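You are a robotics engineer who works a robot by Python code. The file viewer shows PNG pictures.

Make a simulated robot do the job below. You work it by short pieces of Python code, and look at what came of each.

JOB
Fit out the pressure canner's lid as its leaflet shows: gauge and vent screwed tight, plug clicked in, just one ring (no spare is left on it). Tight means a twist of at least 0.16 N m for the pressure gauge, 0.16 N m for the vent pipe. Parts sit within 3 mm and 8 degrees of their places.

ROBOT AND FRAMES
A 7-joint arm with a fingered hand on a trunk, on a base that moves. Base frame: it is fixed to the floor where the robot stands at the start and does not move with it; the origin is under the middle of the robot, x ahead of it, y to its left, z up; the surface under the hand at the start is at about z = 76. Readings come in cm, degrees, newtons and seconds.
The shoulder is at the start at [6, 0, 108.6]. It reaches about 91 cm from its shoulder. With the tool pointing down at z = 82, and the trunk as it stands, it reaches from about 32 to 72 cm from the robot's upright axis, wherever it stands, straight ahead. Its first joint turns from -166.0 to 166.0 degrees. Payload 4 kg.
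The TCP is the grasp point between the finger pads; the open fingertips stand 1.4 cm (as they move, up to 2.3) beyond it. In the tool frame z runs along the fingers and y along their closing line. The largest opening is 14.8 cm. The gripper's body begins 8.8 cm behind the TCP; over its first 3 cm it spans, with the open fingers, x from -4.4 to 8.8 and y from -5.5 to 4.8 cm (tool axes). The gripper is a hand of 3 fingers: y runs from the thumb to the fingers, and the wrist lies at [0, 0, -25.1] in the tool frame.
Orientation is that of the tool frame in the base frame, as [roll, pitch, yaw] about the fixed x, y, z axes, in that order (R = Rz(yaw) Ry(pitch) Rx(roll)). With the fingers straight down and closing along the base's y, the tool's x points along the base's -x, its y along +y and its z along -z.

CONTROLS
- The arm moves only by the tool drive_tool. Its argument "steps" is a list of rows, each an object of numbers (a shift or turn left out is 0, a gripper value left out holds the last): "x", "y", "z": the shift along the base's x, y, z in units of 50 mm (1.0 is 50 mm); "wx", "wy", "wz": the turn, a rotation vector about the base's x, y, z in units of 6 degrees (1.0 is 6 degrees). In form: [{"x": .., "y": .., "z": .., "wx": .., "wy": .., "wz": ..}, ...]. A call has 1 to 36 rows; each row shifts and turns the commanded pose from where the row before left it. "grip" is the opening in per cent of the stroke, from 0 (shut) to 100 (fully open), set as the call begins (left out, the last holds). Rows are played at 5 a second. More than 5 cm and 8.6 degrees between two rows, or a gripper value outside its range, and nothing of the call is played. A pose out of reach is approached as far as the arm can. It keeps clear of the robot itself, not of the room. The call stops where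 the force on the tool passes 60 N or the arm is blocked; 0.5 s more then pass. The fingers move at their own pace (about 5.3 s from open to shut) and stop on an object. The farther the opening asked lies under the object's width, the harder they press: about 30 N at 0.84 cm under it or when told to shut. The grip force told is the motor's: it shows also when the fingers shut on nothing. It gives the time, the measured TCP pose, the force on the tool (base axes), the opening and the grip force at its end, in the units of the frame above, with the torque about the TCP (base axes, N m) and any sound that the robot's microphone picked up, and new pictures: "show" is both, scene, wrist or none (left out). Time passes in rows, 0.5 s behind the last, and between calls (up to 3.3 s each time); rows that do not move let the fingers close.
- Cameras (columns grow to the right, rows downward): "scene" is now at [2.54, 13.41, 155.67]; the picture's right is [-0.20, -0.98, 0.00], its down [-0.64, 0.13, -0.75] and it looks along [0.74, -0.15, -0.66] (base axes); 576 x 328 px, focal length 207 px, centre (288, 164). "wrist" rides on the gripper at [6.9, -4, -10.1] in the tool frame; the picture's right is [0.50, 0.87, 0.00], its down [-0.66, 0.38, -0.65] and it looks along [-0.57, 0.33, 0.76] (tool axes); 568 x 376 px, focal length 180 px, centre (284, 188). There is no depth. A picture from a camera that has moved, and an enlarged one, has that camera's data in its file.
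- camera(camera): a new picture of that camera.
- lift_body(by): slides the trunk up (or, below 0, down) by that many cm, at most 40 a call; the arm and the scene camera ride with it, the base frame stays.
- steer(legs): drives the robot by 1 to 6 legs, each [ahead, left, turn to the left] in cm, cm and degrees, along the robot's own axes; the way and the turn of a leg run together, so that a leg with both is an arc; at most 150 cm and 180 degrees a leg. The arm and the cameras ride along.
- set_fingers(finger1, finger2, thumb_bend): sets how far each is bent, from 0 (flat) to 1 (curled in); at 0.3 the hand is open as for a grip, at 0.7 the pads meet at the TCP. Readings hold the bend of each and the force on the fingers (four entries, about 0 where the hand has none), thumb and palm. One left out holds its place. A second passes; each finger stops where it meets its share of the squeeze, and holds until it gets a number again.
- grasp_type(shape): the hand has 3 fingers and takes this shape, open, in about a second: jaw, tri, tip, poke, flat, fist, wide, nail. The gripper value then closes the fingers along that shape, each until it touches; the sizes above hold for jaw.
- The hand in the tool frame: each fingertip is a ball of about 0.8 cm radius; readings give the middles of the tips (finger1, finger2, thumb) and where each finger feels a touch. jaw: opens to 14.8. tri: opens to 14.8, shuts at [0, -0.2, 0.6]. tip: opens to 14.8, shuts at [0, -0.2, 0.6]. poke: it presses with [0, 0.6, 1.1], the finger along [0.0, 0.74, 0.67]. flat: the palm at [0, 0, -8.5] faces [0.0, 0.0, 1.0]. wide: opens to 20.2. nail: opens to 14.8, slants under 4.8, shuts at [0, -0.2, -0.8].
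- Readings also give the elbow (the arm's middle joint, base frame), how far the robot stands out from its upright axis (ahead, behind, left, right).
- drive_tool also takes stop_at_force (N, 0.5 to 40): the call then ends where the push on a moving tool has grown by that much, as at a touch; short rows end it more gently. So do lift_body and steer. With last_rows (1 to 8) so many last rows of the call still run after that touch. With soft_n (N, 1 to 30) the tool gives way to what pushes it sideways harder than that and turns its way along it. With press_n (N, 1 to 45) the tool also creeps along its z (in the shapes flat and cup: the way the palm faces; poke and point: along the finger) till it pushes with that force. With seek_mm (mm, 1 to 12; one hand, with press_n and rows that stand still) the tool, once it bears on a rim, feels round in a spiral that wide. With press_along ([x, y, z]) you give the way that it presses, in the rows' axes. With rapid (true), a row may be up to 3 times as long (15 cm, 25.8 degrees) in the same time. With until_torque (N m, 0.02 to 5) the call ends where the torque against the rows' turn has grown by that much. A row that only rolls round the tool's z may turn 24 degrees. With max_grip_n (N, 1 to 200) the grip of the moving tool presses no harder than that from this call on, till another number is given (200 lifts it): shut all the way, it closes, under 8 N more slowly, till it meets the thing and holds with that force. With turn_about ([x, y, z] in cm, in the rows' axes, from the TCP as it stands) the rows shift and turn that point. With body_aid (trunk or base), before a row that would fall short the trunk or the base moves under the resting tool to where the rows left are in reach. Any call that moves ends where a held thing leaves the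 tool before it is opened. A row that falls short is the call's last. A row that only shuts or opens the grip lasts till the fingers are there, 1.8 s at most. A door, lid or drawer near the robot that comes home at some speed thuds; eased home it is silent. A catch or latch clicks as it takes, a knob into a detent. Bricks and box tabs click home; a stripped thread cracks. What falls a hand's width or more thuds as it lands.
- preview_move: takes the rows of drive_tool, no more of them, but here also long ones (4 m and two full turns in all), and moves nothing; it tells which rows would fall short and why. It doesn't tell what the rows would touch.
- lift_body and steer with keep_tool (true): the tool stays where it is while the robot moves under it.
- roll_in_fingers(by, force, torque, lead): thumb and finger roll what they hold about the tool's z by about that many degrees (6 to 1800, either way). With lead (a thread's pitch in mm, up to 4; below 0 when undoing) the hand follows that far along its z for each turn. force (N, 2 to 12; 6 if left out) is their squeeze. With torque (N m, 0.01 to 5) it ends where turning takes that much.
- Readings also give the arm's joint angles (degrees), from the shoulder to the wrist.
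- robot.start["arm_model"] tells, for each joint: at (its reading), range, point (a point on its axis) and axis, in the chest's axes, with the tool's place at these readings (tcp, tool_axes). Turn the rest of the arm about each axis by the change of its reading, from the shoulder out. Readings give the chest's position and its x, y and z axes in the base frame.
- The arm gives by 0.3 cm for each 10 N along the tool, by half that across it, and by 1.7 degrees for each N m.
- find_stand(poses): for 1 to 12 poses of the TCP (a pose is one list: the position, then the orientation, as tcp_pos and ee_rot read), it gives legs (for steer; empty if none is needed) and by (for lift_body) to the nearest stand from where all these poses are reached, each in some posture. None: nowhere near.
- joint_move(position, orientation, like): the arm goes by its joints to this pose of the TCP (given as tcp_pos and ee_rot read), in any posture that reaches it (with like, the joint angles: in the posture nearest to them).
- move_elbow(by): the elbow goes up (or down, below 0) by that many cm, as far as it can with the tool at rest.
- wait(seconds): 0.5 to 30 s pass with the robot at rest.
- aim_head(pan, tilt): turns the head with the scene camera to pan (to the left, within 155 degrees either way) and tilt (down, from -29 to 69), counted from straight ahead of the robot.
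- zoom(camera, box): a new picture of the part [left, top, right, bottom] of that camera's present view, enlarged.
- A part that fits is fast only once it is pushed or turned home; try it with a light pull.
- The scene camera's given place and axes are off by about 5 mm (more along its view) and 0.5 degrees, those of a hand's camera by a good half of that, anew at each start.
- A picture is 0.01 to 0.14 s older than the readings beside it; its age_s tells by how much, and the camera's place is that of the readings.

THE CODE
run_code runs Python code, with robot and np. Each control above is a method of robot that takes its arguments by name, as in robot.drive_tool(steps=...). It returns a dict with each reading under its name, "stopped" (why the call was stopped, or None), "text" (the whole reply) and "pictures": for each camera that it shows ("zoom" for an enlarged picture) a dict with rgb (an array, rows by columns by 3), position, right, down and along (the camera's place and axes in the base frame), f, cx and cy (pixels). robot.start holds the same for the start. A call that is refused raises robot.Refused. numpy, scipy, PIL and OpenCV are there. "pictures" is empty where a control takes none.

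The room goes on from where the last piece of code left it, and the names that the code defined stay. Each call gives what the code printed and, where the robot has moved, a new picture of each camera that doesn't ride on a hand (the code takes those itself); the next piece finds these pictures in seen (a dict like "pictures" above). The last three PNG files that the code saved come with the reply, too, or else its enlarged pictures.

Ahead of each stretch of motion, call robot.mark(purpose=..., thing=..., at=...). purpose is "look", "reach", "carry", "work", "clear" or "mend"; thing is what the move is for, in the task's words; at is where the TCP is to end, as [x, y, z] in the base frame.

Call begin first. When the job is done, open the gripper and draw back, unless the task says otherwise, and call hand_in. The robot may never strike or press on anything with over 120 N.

Request:
begin()

```text
The code runs in /workdir/runs/start0.
time: 0.0
tcp_pos: [46.82, 0.23, 118.74]
ee_rot: [-180.0, 0.0, 180.0]
contact_force: [0.1, -0.6, 0.2]
moment: [0.0, -0.02, 0.03]
width: 14.78
grasp_force: 0.1
shape: jaw
bend: [0.3, 0.3, 0.3]
finger forces: [0.0, 0.1, 0.0, 0.1, 0.1, 0.1]
fingertips: [[7.12, 4.09, 0.68], [-7.05, 4.18, 0.62], [0.03, -8.12, 0.69]]
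joint angles: [27.2, 9.2, 32.1, 84.1, -4.9, 88.0, -85.2]
elbow: [14.43, -2.19, 141.34]
trunk travel left (down, up): [-52.1, 6.9]
robot x, y, heading: [0.14, 0.15, -0.1]
stands out: [55.0, 28.5, 32.3, 26.1]
chest position: [-0.12, -0.06, 108.59]
chest axes: [[1.0, 0.0, 0.0], [0.0, 1.0, -0.0001], [0.0, 0.0001, 1.0]]
head pan, tilt: [-11.3, 41.0]
at 0 s; pictures: scene
```

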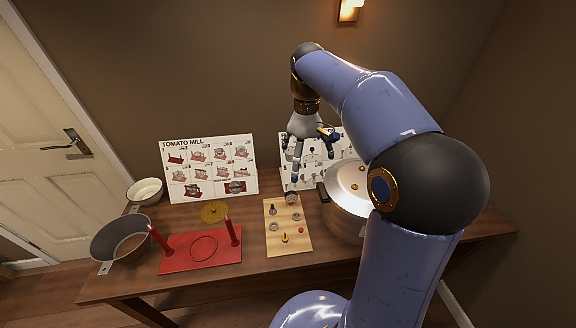

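```python
from PIL import Image
import json
def save(p,name,scale=1):
    im=Image.fromarray(np.asarray(p['rgb']).astype(np.uint8))
    if scale!=1: im=im.resize((int(im.width*scale),int(im.height*scale)),Image.LANCZOS)
    im.save(name)
print({k:v for k,v in robot.start.items() if k not in('pictures','text')})
w=robot.camera(camera='wrist'); print(w['text'])
save(w['pictures']['wrist'],'w0.png',2)
z=robot.zoom(camera='scene',box=[250,170,370,270]); save(z['pictures']['zoom'],'z0.png'); print(z['text'], z['pictures']['zoom']['rgb'].shape)
z=robot.zoom(camera='scene',box=[265,115,385,205]); save(z['pictures']['zoom'],'z1.png')
```

```text
{'stopped': None, 'time': 0.0, 'tcp_pos': [46.82, 0.23, 118.74], 'ee_rot': [-180.0, 0.0, 180.0], 'contact_force': [0.1, -0.6, 0.2], 'moment': [0.0, -0.02, 0.03], 'width': 14.78, 'grasp_force': 0.1, 'shape': 'jaw', 'bend': [0.3, 0.3, 0.3], 'finger forces': [0.0, 0.1, 0.0, 0.1, 0.1, 0.1], 'fingertips': [[7.12, 4.09, 0.68], [-7.05, 4.18, 0.62], [0.03, -8.12, 0.69]], 'joint angles': [27.2, 9.2, 32.1, 84.1, -4.9, 88.0, -85.2], 'elbow': [14.43, -2.19, 141.34], 'trunk travel left (down, up)': [-52.1, 6.9], 'robot x, y, heading': [0.14, 0.15, -0.1], 'stands out': [55.0, 28.5, 32.3, 26.1], 'chest position': [-0.12, -0.06, 108.59], 'chest axes': [[1.0, 0.0, 0.0], [0.0, 1.0, -0.0001], [0.0, 0.0001, 1.0]], 'head pan, tilt': [-11.3, 41.0], 'arm_model': {'at': [27.21, 9.22, 32.14, 84.1, -4.87, 88.04, -85.22], 'range': [[-164.0, 164.0], [-84.0, 118.0], [-147.0, 147.0], [2.0, 147.0], [-164.0, 164.0], [-115.0, 115.0], [-172.0, 172.0]], 'point': [[6.0, -0.01, -16.17], [6.0, -0.01, 0.02], [7.43, -0.75, 9.99], [14.39, -2.14, 32.75], [24.85, -1.59, 36.04], [46.75, 0.23, 35.3], [46.76, 0.24, 28.3]], 'axis': [[0.0, 0.0001, -1.0], [0.4573, 0.8893, 0.0001], [0.1425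, -0.0734, 0.9871], [-0.0797, 0.9932, 0.0853], [0.996, 0.0828, -0.0335], [-0.0828, 0.9966, 0.0005], [0.0006, 0.0006, -1.0]], 'slides': [False, False, False, False, False, False, False], 'tcp': [46.77, 0.25, 10.23], 'tool_axes': [[-1.0, 0.0006, -0.0006], [0.0006, 1.0, 0.0006], [0.0006, 0.0006, -1.0]]}}
taken
3.28 times; it has an f, cx and cy of its own (328, 576, 3)
at 0 s; pictures: w0.png, z0.png, z1.png
```

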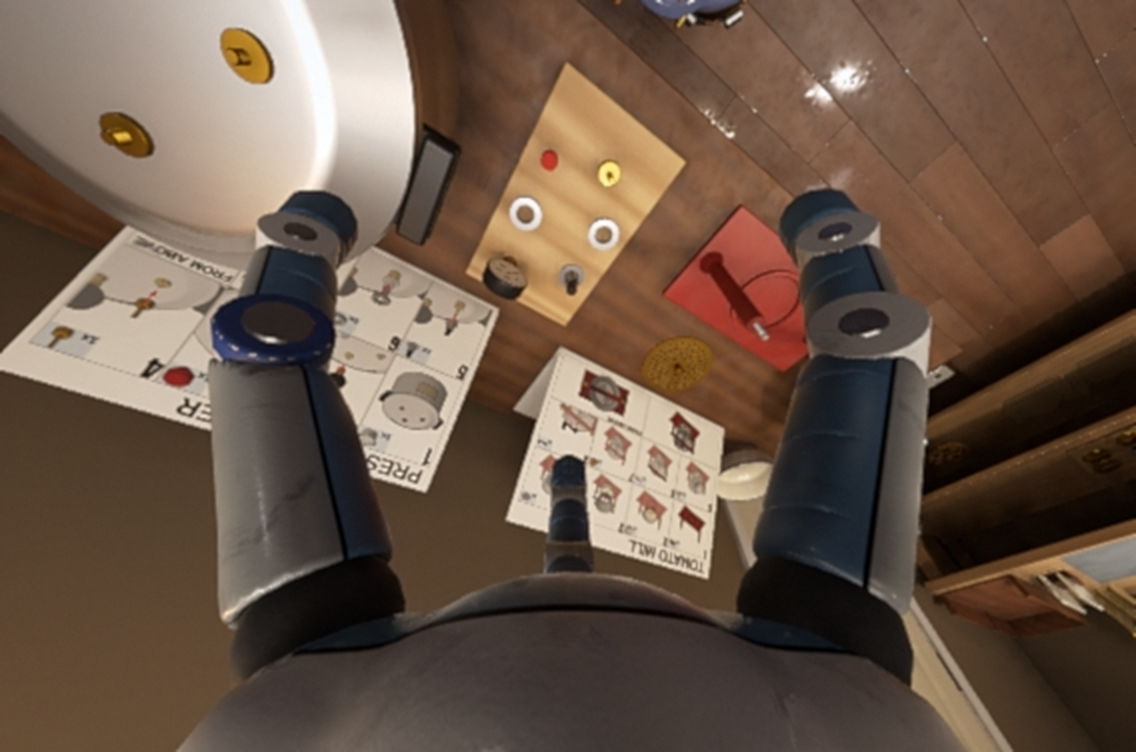

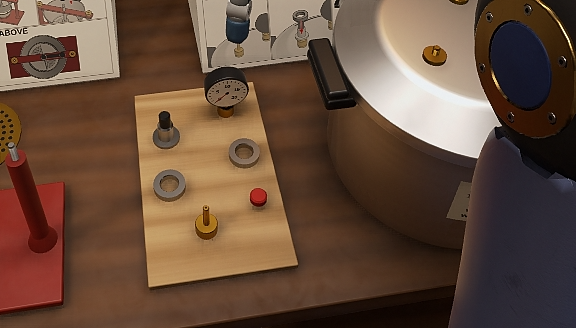

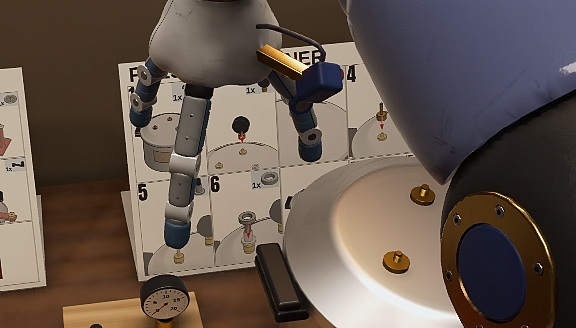

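```python
def zoom(cam,box,name,scale=2,rot=0):
    z=robot.zoom(camera=cam,box=list(box)); p=z['pictures']['zoom']
    im=Image.fromarray(np.asarray(p['rgb']).astype(np.uint8))
    im=im.resize((int(im.width*scale),int(im.height*scale)),Image.LANCZOS)
    if rot: im=im.rotate(rot,expand=True,resample=Image.BICUBIC)
    im.save(name); return p
a=zoom('wrist',[0,105,142,225],'a.png',2,180)
b=zoom('wrist',[140,120,270,250],'b.png',2,180)
c=zoom('scene',[272,122,368,192],'c.png',2)
print({k:v for k,v in a.items() if k!='rgb'})
```

```text
{'position': array([ 39.94,  -3.71, 128.95]), 'right': array([-4.986e-01,  8.668e-01, -3.000e-04]), 'down': array([0.6548, 0.3768, 0.6552]), 'along': array([ 0.568 ,  0.3264, -0.7555]), 'f': 564.6, 'cx': 889.9, 'cy': 260.1, 'age_s': 0.022}
at 0 s; pictures: a.png, b.png, c.png
```

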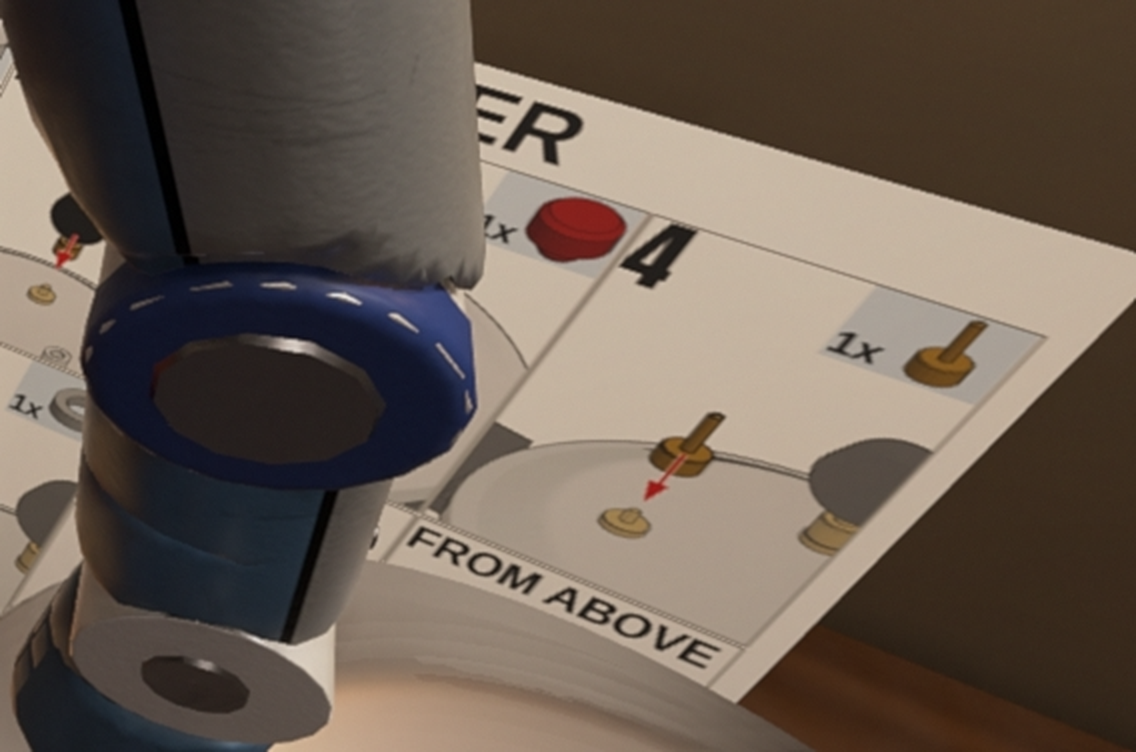

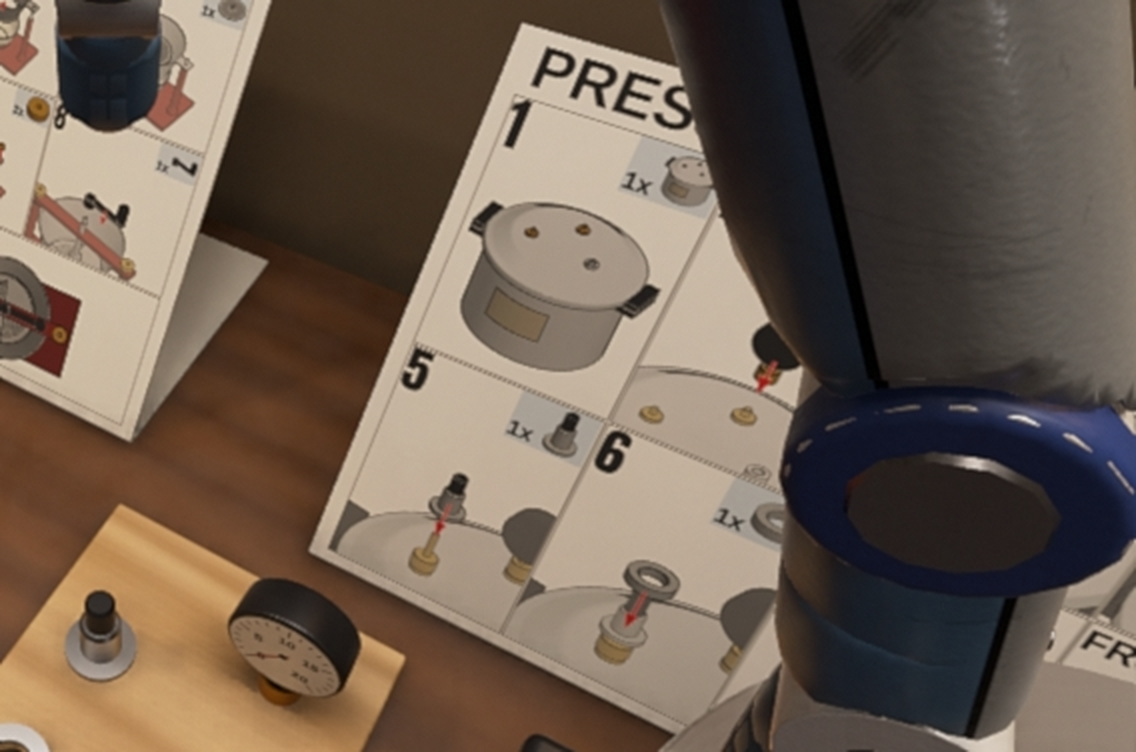

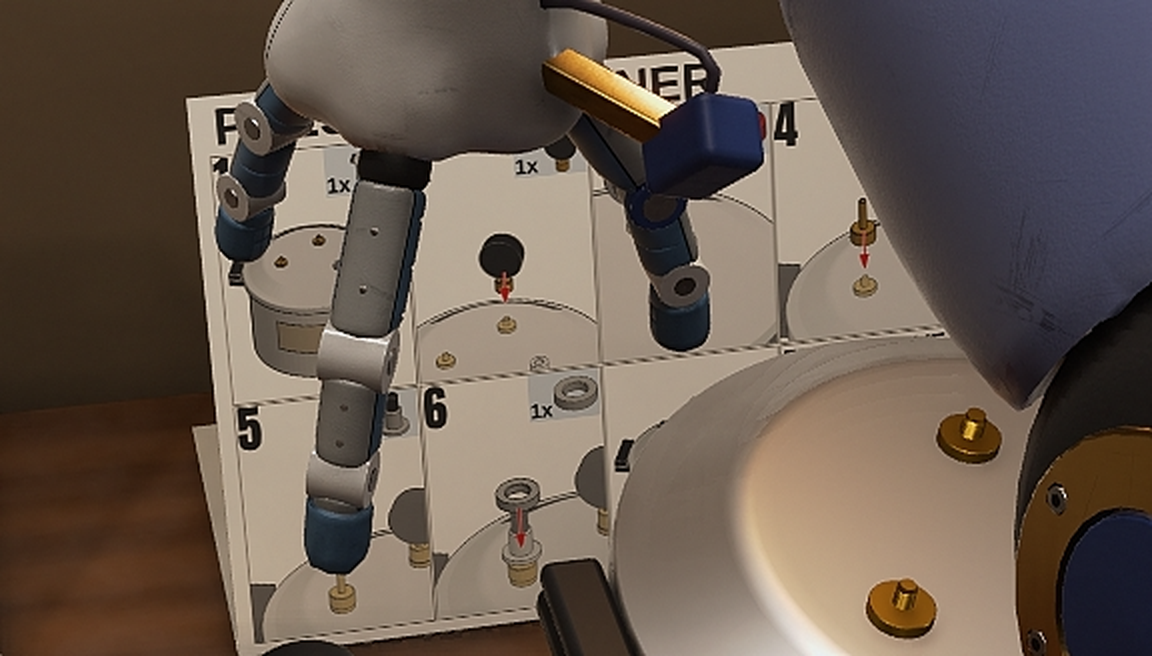

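```python
def ray(p,u,v,scale=1):
    u=(u+0.5)/scale-0.5 if scale!=1 else u; v=(v+0.5)/scale-0.5 if scale!=1 else v
    d=np.array(p['along'])+np.array(p['right'])*(u+0.5-p['cx'])/p['f']+np.array(p['down'])*(v+0.5-p['cy'])/p['f']
    return np.array(p['position'],float), d/np.linalg.norm(d)
def onz(p,u,v,z,scale=1):
    o,d=ray(p,u,v,scale); return o+d*(z-o[2])/d[2]
def tri(*rs):
    A=np.zeros((3,3));b=np.zeros(3)
    for o,d in rs:
        M=np.eye(3)-np.outer(d,d);A+=M;b+=M@o
    x=np.linalg.solve(A,b)
    return x,[round(float(np.linalg.norm(np.cross(x-o,d))),2) for o,d in rs]
def proj(p,X,scale=1):
    d=np.array(X,float)-np.array(p['position'])
    z=d@np.array(p['along'])
    return np.stack([((d@np.array(p['right']))/z*p['f']+p['cx'])*scale-0.5,((d@np.array(p['down']))/z*p['f']+p['cy'])*scale-0.5],-1)
np.set_printoptions(precision=2,suppress=True)
s1=zoom('scene',[255,188,351,243],'a.png',2)
s2=zoom('scene',[250,208,346,263],'b.png',2)
w1=zoom('wrist',[225,60,345,160],'c.png',2)
for p in (s1,s2,w1): print({k:v for k,v in p.items() if k!='rgb'})
```

```text
{'position': array([  2.54,  13.41, 155.67]), 'right': array([-0.2 , -0.98,  0.  ]), 'down': array([-0.64,  0.13, -0.75]), 'along': array([ 0.74, -0.15, -0.66]), 'f': 1235.2, 'cx': 198.5, 'cy': -143.1, 'age_s': 0.014}
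{'position': array([  2.54,  13.41, 155.67]), 'right': array([-0.2 , -0.98,  0.  ]), 'down': array([-0.64,  0.13, -0.75]), 'along': array([ 0.74, -0.15, -0.66]), 'f': 1235.2, 'cx': 228.4, 'cy': -262.4, 'age_s': 0.014}
{'position': array([ 39.94,  -3.71, 128.95]), 'right': array([-0.5 ,  0.87, -0.  ]), 'down': array([0.65, 0.38, 0.66]), 'along': array([ 0.57,  0.33, -0.76]), 'f': 677.5, 'cx': 280.2, 'cy': 481.3, 'age_s': 0.022}
at 0 s; pictures: a.png, b.png, c.png
```

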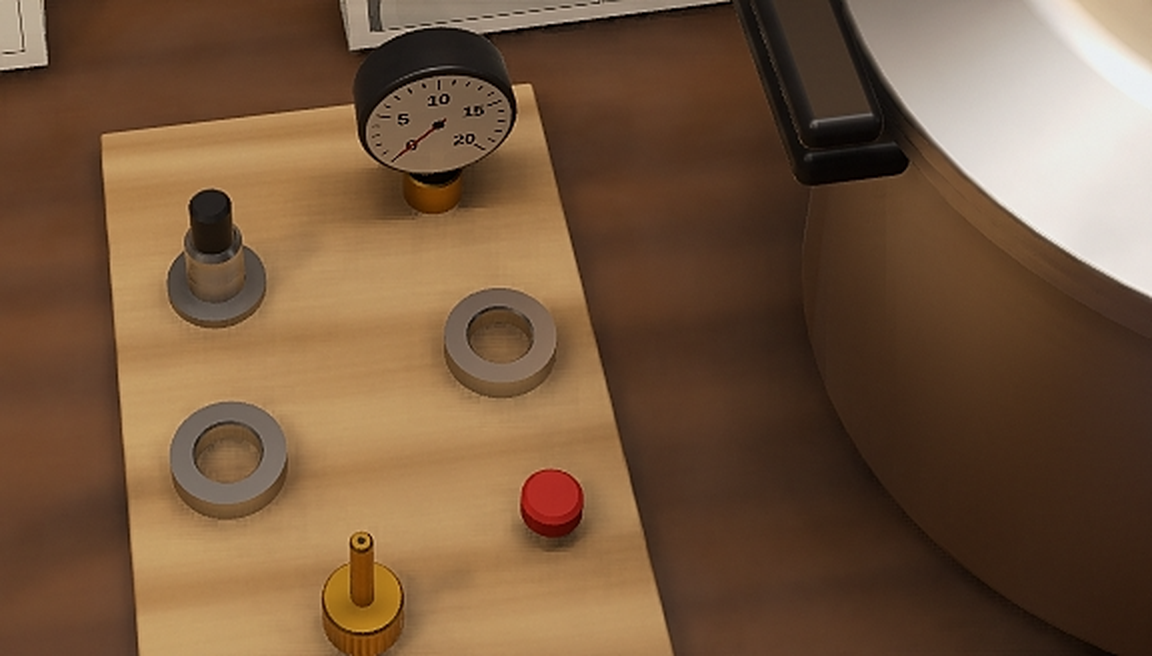

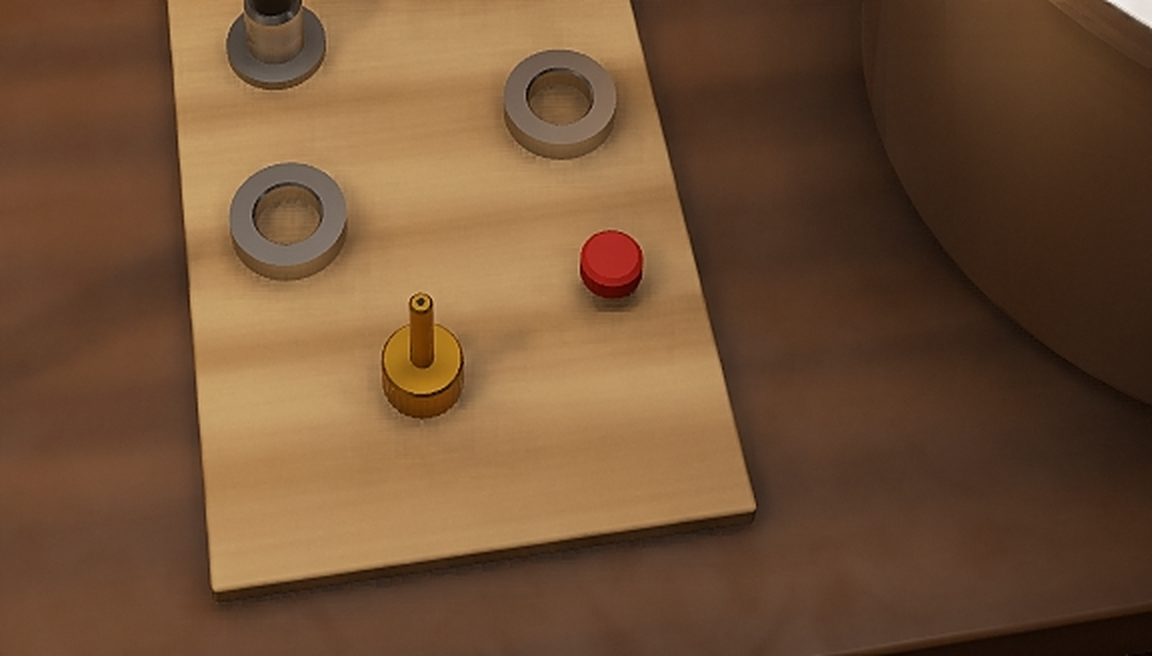

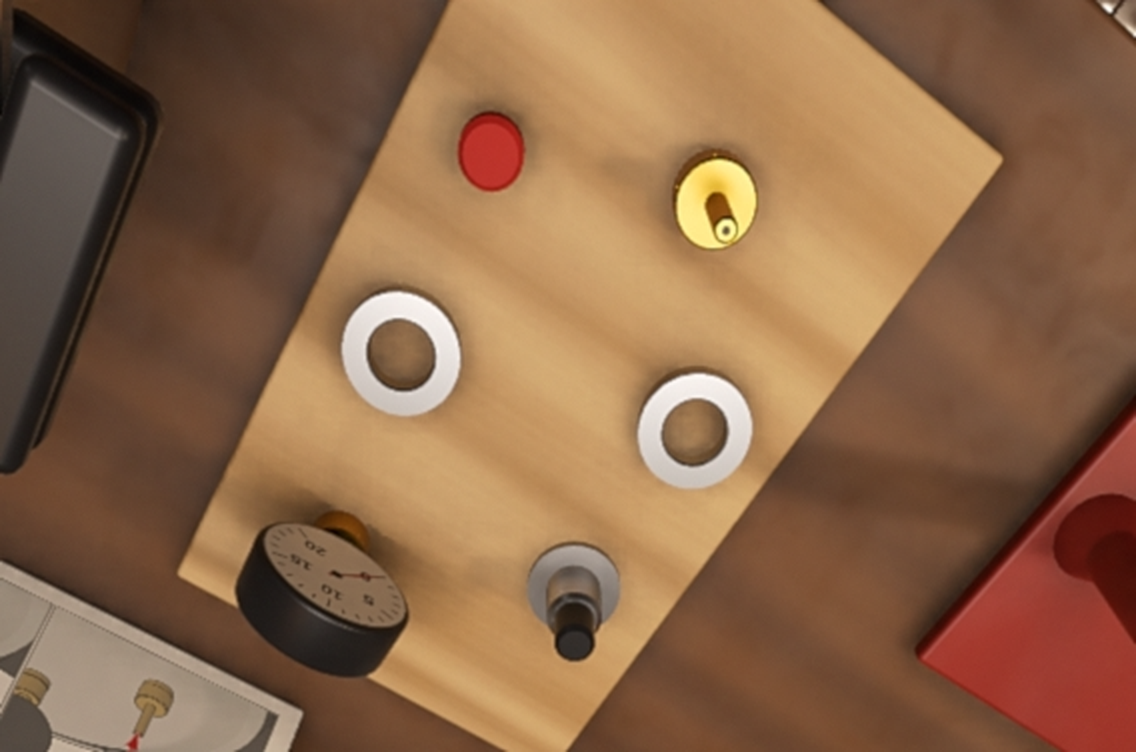

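```python
pts={'plug top':((551,498),(491,152)),'vent tip':((361,541),(725,230)),'vent nut top':((362,597),(716,203)),
'ringR':((500,335),(401,354)),'ringL':((228,452),(694,431)),'reg top':((209,206),(574,641)),'reg flange':((216,280),(574,589)),'gauge hub':((439,125),(335,574)),
'corner farR':((531,84),(178,573))}
for k,(a,b) in pts.items(): print(k,*tri(ray(s1,*a,2),ray(w1,*b,2)))
print('corner nearL',*tri(ray(s2,212,592,2),ray(w1,1002,159,2)))
s3=zoom('scene',[315,150,411,205],'a.png',2)
w2=zoom('wrist',[40,5,150,85],'b.png',2)
```

```text
plug top [49.1  -1.3  76.17] [0.24, 0.24]
vent tip [46.53  6.11 80.1 ] [0.28, 0.28]
vent nut top [46.5   6.11 76.52] [0.27, 0.27]
ringR [56.66 -1.14 75.59] [0.31, 0.31]
ringL [53.4   9.83 76.09] [0.33, 0.33]
reg top [61.45  9.19 80.22] [0.36, 0.36]
reg flange [61.42  9.19 75.64] [0.39, 0.39]
gauge hub [63.59 -0.13 80.2 ] [0.38, 0.38]
corner farR [69.82 -5.53 74.24] [0.4, 0.4]
corner nearL [40.59 14.24 74.99] [0.29, 0.29]
at 0 s; pictures: a.png, b.png
```

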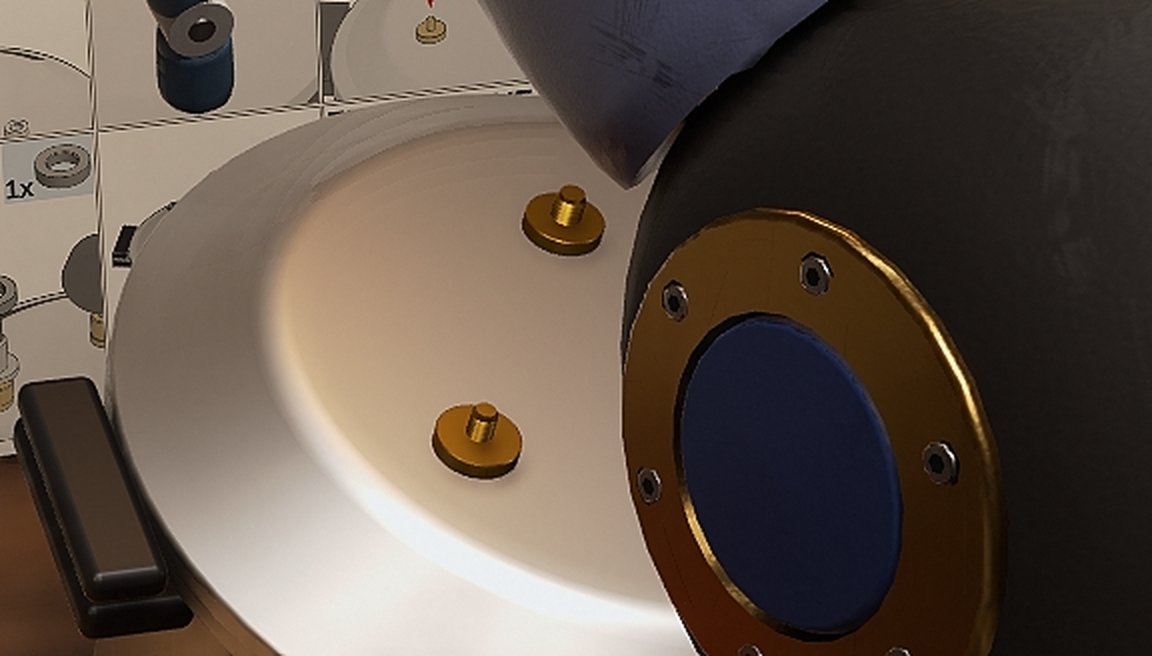

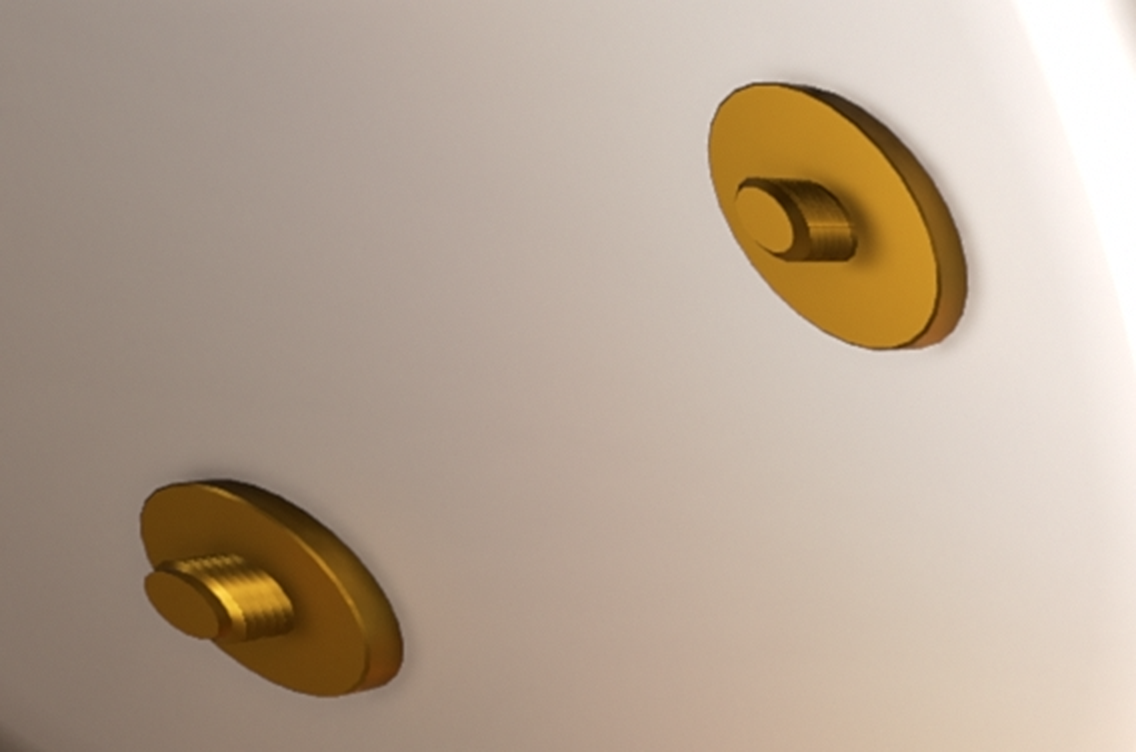

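```python
print('vent stud top',*tri(ray(s3,484,411,2),ray(w2,764,219,2)))
print('gauge stud top',*tri(ray(s3,572,193,2),ray(w2,182,605,2)))
print('vent boss top',*tri(ray(s3,477,436,2),ray(w2,823,216,2)))
print('gauge boss top',*tri(ray(s3,564,218,2),ray(w2,254,590,2)))
w3=zoom('wrist',[215,110,310,172],'a.png',2)
w4=zoom('wrist',[240,66,335,128],'b.png',2)
w5=zoom('wrist',[100,60,480,312],'c.png',2)
```

```text
vent stud top [ 50.08 -21.87  99.01] [0.11, 0.11]
gauge stud top [ 59.53 -29.68  98.69] [0.19, 0.19]
vent boss top [ 50.01 -21.85  97.92] [0.1, 0.1]
gauge boss top [ 59.46 -29.63  97.59] [0.19, 0.19]
at 0 s; pictures: a.png, b.png, c.png
```

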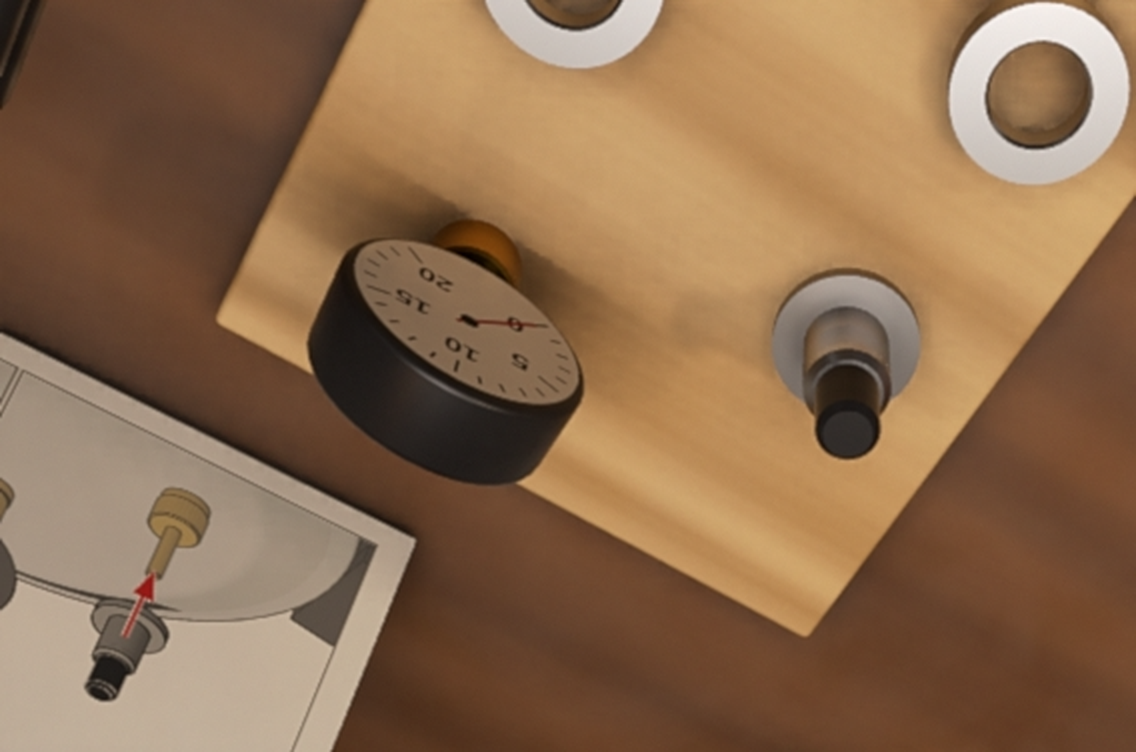

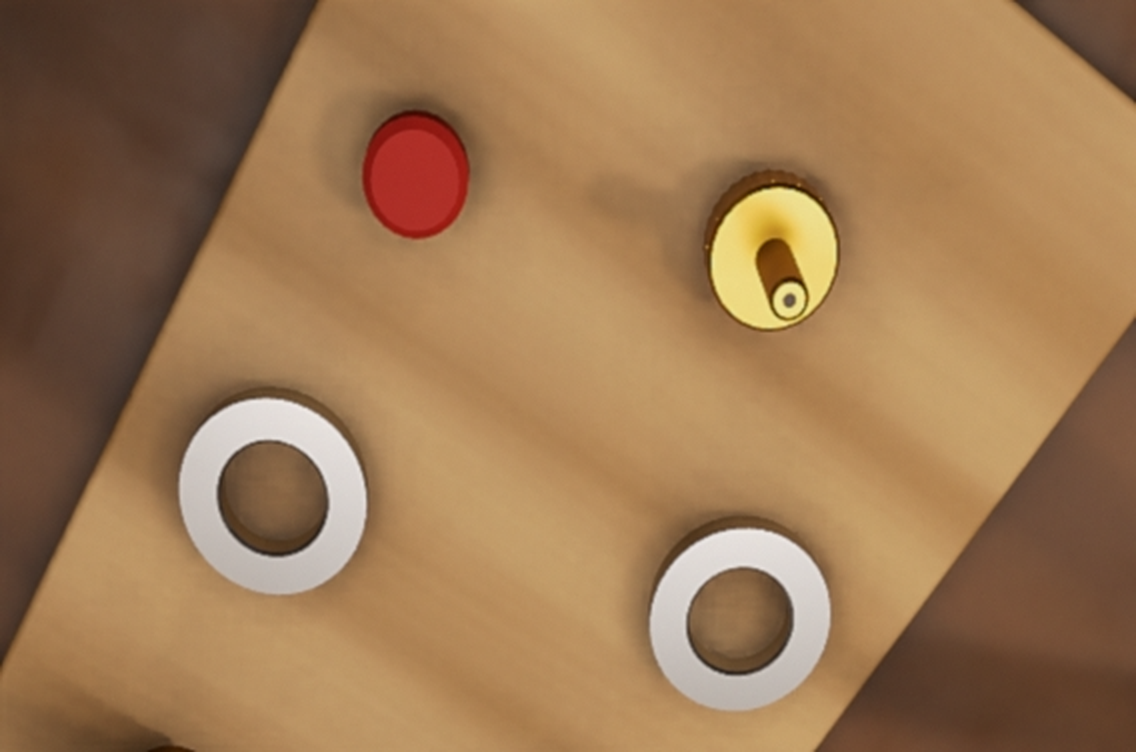

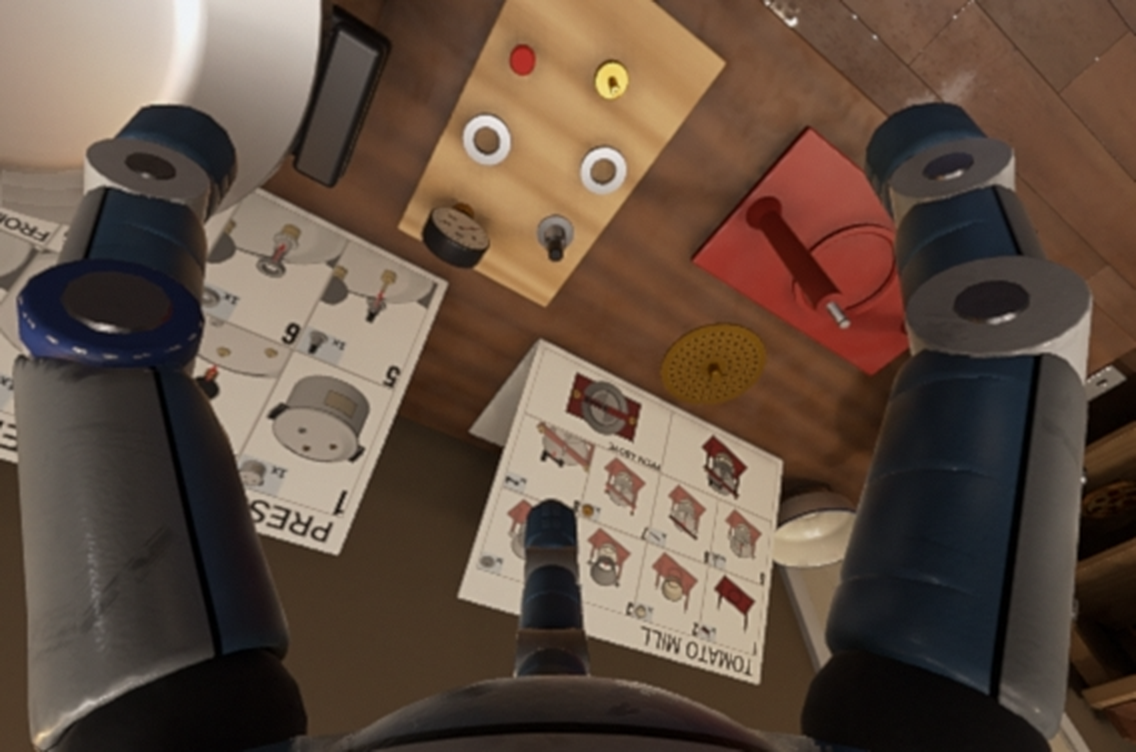

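```python
import cv2
from scipy.spatial.transform import Rotation as Rot
from scipy.optimize import least_squares
from scipy.ndimage import map_coordinates, gaussian_filter
for p in (s1,s2,s3): p['cam']='scene'; p['pid']='s0'
for p in (w1,w2,w3,w4,w5): p['cam']='wrist'; p['pid']='w0'
P={'wrist':np.zeros(6),'scene':np.zeros(6)}
def campose(p,P_=None):
    P_=P if P_ is None else P_
    R=np.stack([p['right'],p['down'],p['along']],1).astype(float)
    U,_,Vt=np.linalg.svd(R);R=U@Vt
    e=P_[p['cam']]+P_.get('pose_'+p['pid'],np.zeros(6))
    return np.array(p['position'],float)+R@e[:3], R@Rot.from_rotvec(np.radians(e[3:])).as_matrix()
def cproj(p,X,P_=None):
    o,R=campose(p,P_); d=(np.asarray(X,float)-o)@R
    return np.stack([d[...,0]/d[...,2]*p['f']+p['cx']-0.5,d[...,1]/d[...,2]*p['f']+p['cy']-0.5],-1)
def cray(p,uv,P_=None):
    o,R=campose(p,P_); uv=np.asarray(uv,float)
    d=np.stack([(uv[...,0]+0.5-p['cx'])/p['f'],(uv[...,1]+0.5-p['cy'])/p['f'],np.ones(uv.shape[:-1])],-1)@R.T
    return o,d/np.linalg.norm(d,axis=-1,keepdims=True)
def px(u,v,s=2): return np.array([(u+0.5)/s-0.5,(v+0.5)/s-0.5])
def conz(p,uv,z):
    o,d=cray(p,uv); return o+d*((z-o[2])/d[...,2])[...,None]
# model: every feature is a function of the parameter dict
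P.update(zb=np.array([75.5]),zl=np.array([98.9]),
 plug=np.array([49.1,-1.3]),vent=np.array([46.5,6.1]),ringR=np.array([56.6,-1.1]),ringL=np.array([53.4,9.8]),reg=np.array([61.4,9.2]),
 gauge=np.array([64.7,-0.1]),gyaw=np.array([0.]),gh=np.array([5.5]),gt=np.array([1.15]),gr=np.array([2.9]),
 vstud=np.array([50.08,-21.87]),gstud=np.array([59.5,-29.7]),hstud=np.array([1.1]),
 hplug=np.array([1.4]),hvent=np.array([5.1]),hnut=np.array([1.5]),hring=np.array([1.0]),hreg=np.array([5.2]),hfl=np.array([0.4]),
 cFR=np.array([69.8,-5.5]),cNL=np.array([40.6,14.2]),cFL=np.array([70.,12.]))
def V(xy,z): return np.array([xy[0],xy[1],float(np.ravel(z)[0])])
def gn(Q): a=np.radians(Q['gyaw'][0]); return np.array([np.cos(a),np.sin(a),0])
F={'plug top':lambda Q:V(Q['plug'],Q['zb']+Q['hplug']),'vent tip':lambda Q:V(Q['vent'],Q['zb']+Q['hvent']),'vent nut top':lambda Q:V(Q['vent'],Q['zb']+Q['hnut']),
'ringR':lambda Q:V(Q['ringR'],Q['zb']+Q['hring']),'ringL':lambda Q:V(Q['ringL'],Q['zb']+Q['hring']),'reg top':lambda Q:V(Q['reg'],Q['zb']+Q['hreg']),
'reg flange':lambda Q:V(Q['reg'],Q['zb']+Q['hfl']),'gauge hub':lambda Q:V(Q['gauge'],Q['zb']+Q['gh'])-gn(Q)*(Q['gt'][0]+0.08),
'corner farR':lambda Q:V(Q['cFR'],Q['zb']),'cNL':lambda Q:V(Q['cNL'],Q['zb']),'cFL':lambda Q:V(Q['cFL'],Q['zb']),
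'vstud':lambda Q:V(Q['vstud'],Q['zl']),'gstud':lambda Q:V(Q['gstud'],Q['zl']),
'vboss':lambda Q:V(Q['vstud'],Q['zl']-Q['hstud']),'gboss':lambda Q:V(Q['gstud'],Q['zl']-Q['hstud'])}
OBS=[]  # (pic, feature, uv, sigma)
for k,(a,b) in pts.items(): OBS+= [(s1,k,px(*a),0.7),(w1,k,px(*b),0.7)]
OBS+=[(s2,'cNL',px(212,592),1),(w1,'cNL',px(1002,159),1),(s1,'cFL',px(102,135),1),(w3,'cFL',px(807,636),1),(w3,'corner farR',px(217,319),1),
(s3,'vstud',px(484,411),.7),(w2,'vstud',px(764,219),.7),(s3,'gstud',px(572,193),.7),(w2,'gstud',px(182,605),.7),
(s3,'vboss',px(477,436),1),(w2,'vboss',px(826,218),2),(s3,'gboss',px(564,218),1),(w2,'gboss',px(257,592),2)]
EDG=[] # (pic, circle name, uv array, sigma)
C={}   # circle name -> f(Q) -> centre, normal, radius
PRI={'wrist':(np.zeros(6),np.array([.25,.25,.35,.3,.3,.3])),'scene':(np.zeros(6),np.array([.45,.45,.7,.5,.5,.5])),'zb':(np.array([76.3]),np.array([1.0]))}
def circ_res(p,c,n,r,uv,Q):
    def g(uv):
        o,d=cray(p,uv,Q); X=o+d*(((c-o)@n)/(d@n))[:,None]; return np.linalg.norm(X-c,axis=1)-r
    N=len(uv); G=g(np.vstack([uv,uv+[.5,0],uv+[0,.5]])); g0=G[:N]
    return g0/np.maximum(np.hypot(G[N:2*N]-g0,G[2*N:]-g0)*2,1e-6)
def solve(keys=None,verbose=True,obs=None,edg=None):
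    obs=OBS if obs is None else obs; edg=EDG if edg is None else edg
    for o in obs+edg: P.setdefault('pose_'+o[0]['pid'],np.zeros(6))
    keys=list(P) if keys is None else keys
    x0=np.concatenate([P[k] for k in keys]); idx=np.cumsum([0]+[len(P[k]) for k in keys])
    def un(x):
        Q=dict(P); Q.update({k:x[idx[i]:idx[i+1]] for i,k in enumerate(keys)}); return Q
    def res(x):
        Q=un(x); r=[(x-x0)/10]
        for k in keys:
            if k in PRI: r.append((Q[k]-PRI[k][0])/PRI[k][1])
            elif k.startswith('pose_'): r.append(Q[k]/POSESIG)
        for p,k,uv,s in obs: r.append((cproj(p,F[k](Q),Q)-uv)/s)
        for p,k,uv,s in edg:
            e=circ_res(p,*C[k](Q),uv,Q); e=np.sign(e)*np.sqrt(np.log1p(e**2)); r.append(e/s)
        return np.concatenate(r)
    s=least_squares(res,x0,max_nfev=30); Q=un(s.x); P.update({k:Q[k].copy() for k in keys})
    sd=un(np.sqrt(np.diag(np.linalg.inv(s.jac.T@s.jac))))
    if verbose:
        print('cost',round(s.cost,1))
        for k in keys:
            if verbose is True and k.startswith('pose_'): continue
            if verbose is True or k in verbose: print(k,P[k].round(2),'+-',sd[k].round(2))
POSESIG=np.array([.03,.03,.03,.04,.04,.04])
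solve()
print([ (k,(cproj(p,F[k](P))-uv).round(1).tolist()) for p,k,uv,s in OBS])
```

```text
cost 3.4
wrist [ 0.12 -0.04  0.12  0.12 -0.17  0.07] +- [0.23 0.23 0.3  0.24 0.24 0.24]
scene [ 0.32 -0.38 -0.05  0.17 -0.35  0.08] +- [0.31 0.31 0.58 0.22 0.24 0.26]
zb [75.89] +- [0.69]
zl [100.75] +- [0.51]
plug [48.89 -1.17] +- [0.39 0.32]
vent [46.47  6.1 ] +- [0.37 0.33]
ringR [56.28 -1.  ] +- [0.44 0.34]
ringL [53.29  9.79] +- [0.42 0.36]
reg [61.26  9.17] +- [0.48 0.36]
gauge [64.51 -0.02] +- [7.08 0.42]
gyaw [-0.] +- [10.]
gh [5.64] +- [0.26]
gt [1.34] +- [7.08]
gr [2.9] +- [10.]
vstud [ 49.37 -20.85] +- [0.35 0.39]
gstud [ 58.16 -28.07] +- [0.45 0.48]
hstud [1.13] +- [0.04]
hplug [1.7] +- [0.22]
hvent [5.27] +- [0.19]
hnut [1.68] +- [0.18]
hring [1.17] +- [0.18]
hreg [5.21] +- [0.19]
hfl [0.64] +- [0.19]
cFR [69.06 -5.26] +- [0.57 0.36]
cNL [40.68 14.15] +- [0.36 0.37]
cFL [69.88 12.83] +- [0.58 0.4 ]
[('plug top', [0.1, 0.0]), ('plug top', [0.1, 0.1]), ('vent tip', [-0.2, -0.1]), ('vent tip', [0.1, -0.3]), ('vent nut top', [0.1, 0.1]), ('vent nut top', [-0.2, 0.2]), ('ringR', [0.0, 0.1]), ('ringR', [-0.0, 0.0]), ('ringL', [0.2, 0.0]), ('ringL', [0.1, 0.1]), ('reg top', [0.3, 0.2]), ('reg top', [0.2, 0.4]), ('reg flange', [-0.0, 0.0]), ('reg flange', [-0.1, 0.0]), ('gauge hub', [-0.2, -0.1]), ('gauge hub', [-0.1, -0.2]), ('corner farR', [-0.3, 0.1]), ('corner farR', [-0.2, 0.0]), ('cNL', [-0.1, -0.5]), ('cNL', [0.3, -0.3]), ('cFL', [-0.7, -0.1]), ('cFL', [-0.3, -0.4]), ('corner farR', [-0.2, -0.1]), ('vstud', [0.2, -0.2]), ('vstud', [0.1, -0.2]), ('gstud', [-0.0, 0.2]), ('gstud', [-0.0, 0.0]), ('vboss', [-0.1, -0.1]), ('vboss', [-0.0, 1.1]), ('gboss', [0.2, 0.1]), ('gboss', [0.1, 0.5])]
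at 0 s; pictures: none, as the robot has not moved
```

```python
def basis(n):
    n=np.asarray(n,float); a=np.array([1.,0,0]) if abs(n[2])>0.7 else np.array([0,0,1.])
    a=a-n*(a@n); a/=np.linalg.norm(a); return a,np.cross(n,a)
def cpts(c,n,r,ang):
    a,b=basis(n); t=np.radians(np.asarray(ang,float))[:,None]; return c+r*(np.cos(t)*a+np.sin(t)*b)
def find_edges(p,k,ang,w=4,thr=6,sign=0):
    c,n,r=C[k](P); ang=np.asarray(ang,float)
    uv=cproj(p,cpts(c,n,r,ang)); t=cproj(p,cpts(c,n,r,ang+1))-cproj(p,cpts(c,n,r,ang-1)); t/=np.linalg.norm(t,axis=1)[:,None]
    nn=np.stack([t[:,1],-t[:,0]],1); nn*=np.sign(((uv-cproj(p,c))*nn).sum(1))[:,None]
    im=gaussian_filter(np.asarray(p['rgb'],float),(0.7,0.7,0)); s=np.arange(-w,w+.01,.1); out=[]
    H,W=im.shape[:2]
    for u,m,tt in zip(uv,nn,t):
        if not(w+1<u[0]<W-w-2 and w+1<u[1]<H-w-2): continue
        def prof(off):
            acc=0
            for j in(-1,0,1):
                q=u+(s+off)[:,None]*m+j*tt
                acc=acc+np.stack([map_coordinates(im[...,ch],[q[:,1],q[:,0]],order=1) for ch in range(3)],1)
            return acc/3
        d=prof(.5)-prof(-.5); g=np.linalg.norm(d,axis=1)
        if sign: g=g*(np.sign(d.sum(1))==sign)
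        i=g.argmax()
        if g[i]>thr and 2<i<len(s)-3: out.append(u+s[i]*m)
    return np.array(out).reshape(-1,2)
def overlay(p,ks,name,scale=2,edg=None,extra=None,crop=None):
    im=cv2.resize(np.asarray(p['rgb']).astype(np.uint8),None,fx=scale,fy=scale,interpolation=cv2.INTER_CUBIC)
    def dot(q,col,r=1):
        q=(q+.5)*scale-.5
        if np.all(np.abs(q)<1e4): cv2.circle(im,(int(round(q[0])),int(round(q[1]))),r,col,-1)
    for k in ks:
        if k in C:
            for q in cproj(p,cpts(*C[k](P),np.arange(0,360,6))): dot(q,(0,255,0))
        elif k in F: dot(cproj(p,F[k](P)),(0,255,255),2)
    for e in (EDG if edg is None else edg):
        if e[0] is p:
            for q in e[2]: dot(q,(255,0,255))
    if extra is not None:
        for q in cproj(p,np.array(extra)): dot(q,(0,160,255),2)
    if crop: im=im[crop[1]:crop[3],crop[0]:crop[2]]
    if name: Image.fromarray(im).save(name)
    return im
def setedge(p,k,ang,w=4,sig=1.5,**kw):
    global EDG
    EDG[:]=[e for e in EDG if not(e[0] is p and e[1]==k)]
    uv=find_edges(p,k,ang,w,**kw)
    if len(uv): EDG.append((p,k,uv,sig))
    return len(uv)
Z=np.array([0,0,1.])
P.update(grf=np.array([2.6]),gch=np.array([0.2]))
gc=lambda Q:V(Q['gauge'],Q['zb']+Q['gh'])
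C['gface']=lambda Q:(gc(Q)-gn(Q)*Q['gt'][0],gn(Q),Q['grf'][0])
C['gback']=lambda Q:(gc(Q)+gn(Q)*(Q['gt'][0]-Q['gch'][0]),gn(Q),Q['gr'][0])
C['gfront']=lambda Q:(gc(Q)-gn(Q)*(Q['gt'][0]-Q['gch'][0]),gn(Q),Q['gr'][0])
P.update(rgn=np.array([1.1]),hgn=np.array([1.5]))
C['gnutb']=lambda Q:(V(Q['gauge'],Q['zb']+0.03),Z,Q['rgn'][0])
C['gnutt']=lambda Q:(V(Q['gauge'],Q['zb']+Q['hgn']),Z,Q['rgn'][0])
for it in range(2):
    for p in(s1,w3): setedge(p,'gface',np.arange(0,360,10),w=3,sign=-1)
    solve(['gauge','gyaw','gh','grf'],verbose=it==1)
a=overlay(s1,['gface','gback','gfront','gnutb','gnutt'],None,5,crop=(800,20,1400,620))
b=overlay(w3,['gface','gback','gfront','gnutb','gnutt'],None,4,crop=(580,400,1200,1000))
Image.fromarray(np.hstack([a,b])).save('a.png')
```

```text
cost 4.3
gauge [64.37 -0.05] +- [0.05 0.02]
gyaw [-2.65] +- [0.48]
gh [5.76] +- [0.08]
grf [2.84] +- [0.01]
at 0 s; pictures: a.png
```

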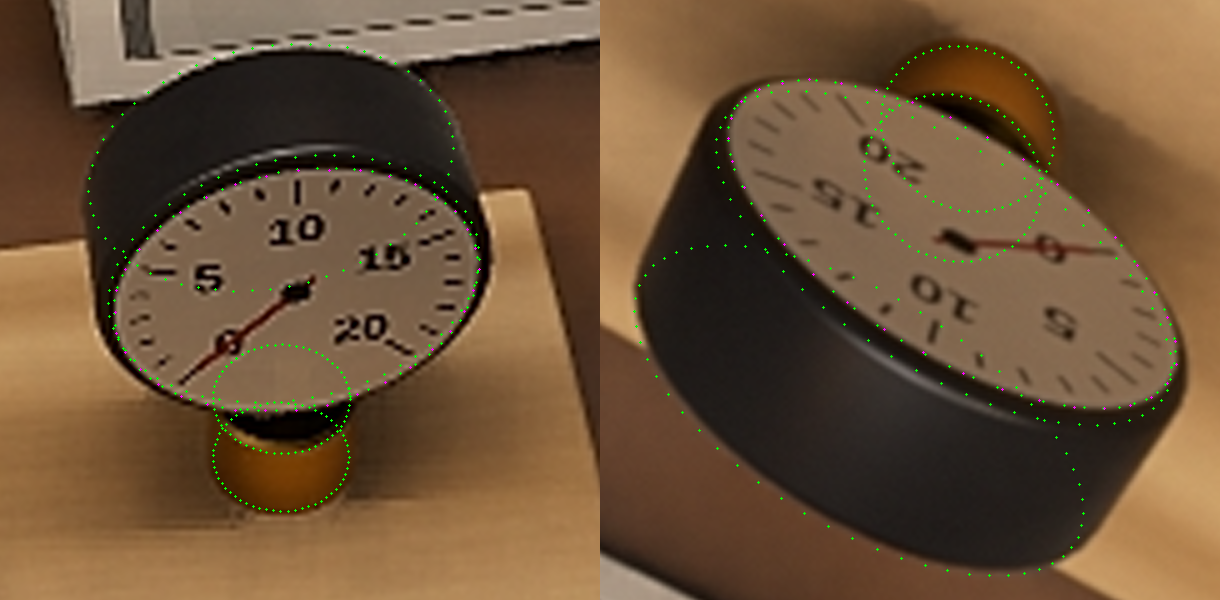

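```python
S=dict(robot.start)
def Rof(r=None): return Rot.from_euler('xyz',(S if r is None else r)['ee_rot'],degrees=True)
def Rdown(yaw): return Rot.from_euler('xyz',[180,0,yaw],degrees=True)
def yawof(r=None):
    x=Rof(r).as_matrix()[:,0]; return np.degrees(np.arctan2(x[1],x[0]))%360
def rep(r,full=False):
    S.update(r)
    ks=['time','stopped','tcp_pos','ee_rot','contact_force','moment','width','grasp_force','bend','finger forces','fingertips','joint angles']
    print(r['text'] if full else {k:r.get(k) for k in ks+[k for k in r if k not in robot.start]})
    return r
def mkrows(way,rv=(0,0,0),step=3.0,astep=8.0,start=None,nmin=3,rspan=(0,1),rnd=0):
    p0=np.array(S['tcp_pos'] if start is None else start,float); W=np.vstack([p0]+[np.array(w,float) for w in way])
    if rnd and len(W)>2:
        o=[W[0]]
        for i in range(1,len(W)-1):
            a=W[i-1]-W[i];b=W[i+1]-W[i];la=np.linalg.norm(a);lb=np.linalg.norm(b)
            A=W[i]+a/la*min(rnd,la/2);B=W[i]+b/lb*min(rnd,lb/2)
            o+=[(1-t)**2*A+2*t*(1-t)*W[i]+t*t*B for t in np.linspace(0,1,9)]
        W=np.array(o+[W[-1]])
    L=np.r_[0,np.cumsum(np.linalg.norm(np.diff(W,axis=0),axis=1))]+np.arange(len(W))*1e-9; rv=np.array(rv,float)
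    def ease(t,a=.25):
        t=np.clip(t,0,1); v=1/(1-a)
        return np.where(t<a,v*t*t/(2*a),np.where(t>1-a,1-v*(1-t)**2/(2*a),v*(t-a/2)))
    for n in range(nmin,37):
        t=np.linspace(0,1,n+1); s=ease(t); q=np.stack([np.interp(s*L[-1],L,W[:,i]) for i in range(3)],1)
        u=ease((t-rspan[0])/(rspan[1]-rspan[0]),.15)
        dq=np.diff(q,axis=0); du=np.diff(u)
        if np.linalg.norm(dq,axis=1).max()<=step and du.max()*np.linalg.norm(rv)<=astep: break
    return [dict(x=float(d[0]/5),y=float(d[1]/5),z=float(d[2]/5),wx=float(k*rv[0]/6),wy=float(k*rv[1]/6),wz=float(k*rv[2]/6)) for d,k in zip(dq,du)]
def rvto(R): return np.degrees((R*Rof().inv()).as_rotvec())
rows=mkrows([[63.7,0,100],[63.7,0,90.5]],rvto(Rdown(87.35)),rnd=8)
print(len(rows)); print(robot.preview_move(steps=rows)['text'])
def seq(ps):
    out=[];p=np.array(S['tcp_pos'],float)
    for q,dy in ps:
        d=(np.array(q)-p)/5;p=np.array(q,float); out.append(dict(x=d[0],y=d[1],z=d[2],wz=dy/6))
    return out
r=robot.preview_move(steps=seq([([63.7,0,90],-92.65),([63.7,0,82.8],0),([62,0,110],70),([58.5,-28.5,110],75),([58.5,-28.5,107],0),([58.5,-28.5,107],-160),([58.5,-28.5,107],-160)]))
print(r)
```

```text
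16
every row is in reach
fingertips at the last pose, as now bent (base frame): [[68.1, 6.9, 90.0], [67.4, -7.3, 90.0], [55.5, 0.4, 90.0]]
{'stopped': None, 'text': 'every row is in reach\nfingertips at the last pose, as now bent (base frame): [[54.6, -35.7, 106.5], [54.1, -21.5, 106.5], [66.6, -28.1, 106.5]]', 'every row is in reach': '', 'fingertips at the last pose, as now bent (base frame)': [[54.6, -35.7, 106.5], [54.1, -21.5, 106.5], [66.6, -28.1, 106.5]], 'pictures': {}}
at 0 s; pictures: scene
```

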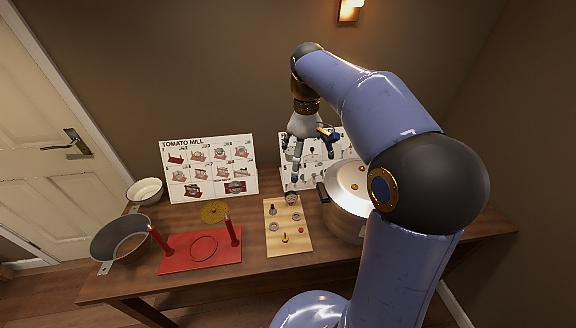

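```python
s4=zoom('scene',[272,122,368,177],'a.png',2); s4['cam']='scene'; s4['pid']='s0'
print('leaflet BL',conz(w3,px(415,540),75.5))
o,d=cray(w5,px(339,555)); print([ (o+d*(y-o[1])/d[1]).round(1) for y in (1.0,1.5,2,2.5)])
print('handle far',tri(cray(s3,px(52,383)),cray(w5,px(318,178))),'near',tri(cray(s3,px(128,575)),cray(w5,px(357,42))))
```

```text
leaflet BL [72.83  1.81 75.5 ]
[array([ 82.5,   1. , 105. ]), array([ 87.2,   1.5, 102.4]), array([91.8,  2. , 99.8]), array([96.5,  2.5, 97.2])]
handle far (array([57.18, -9.9 , 96.3 ]), [0.06, 0.06]) near (array([ 49.34, -10.01,  95.57]), [0.02, 0.02])
at 0 s; pictures: a.png
```

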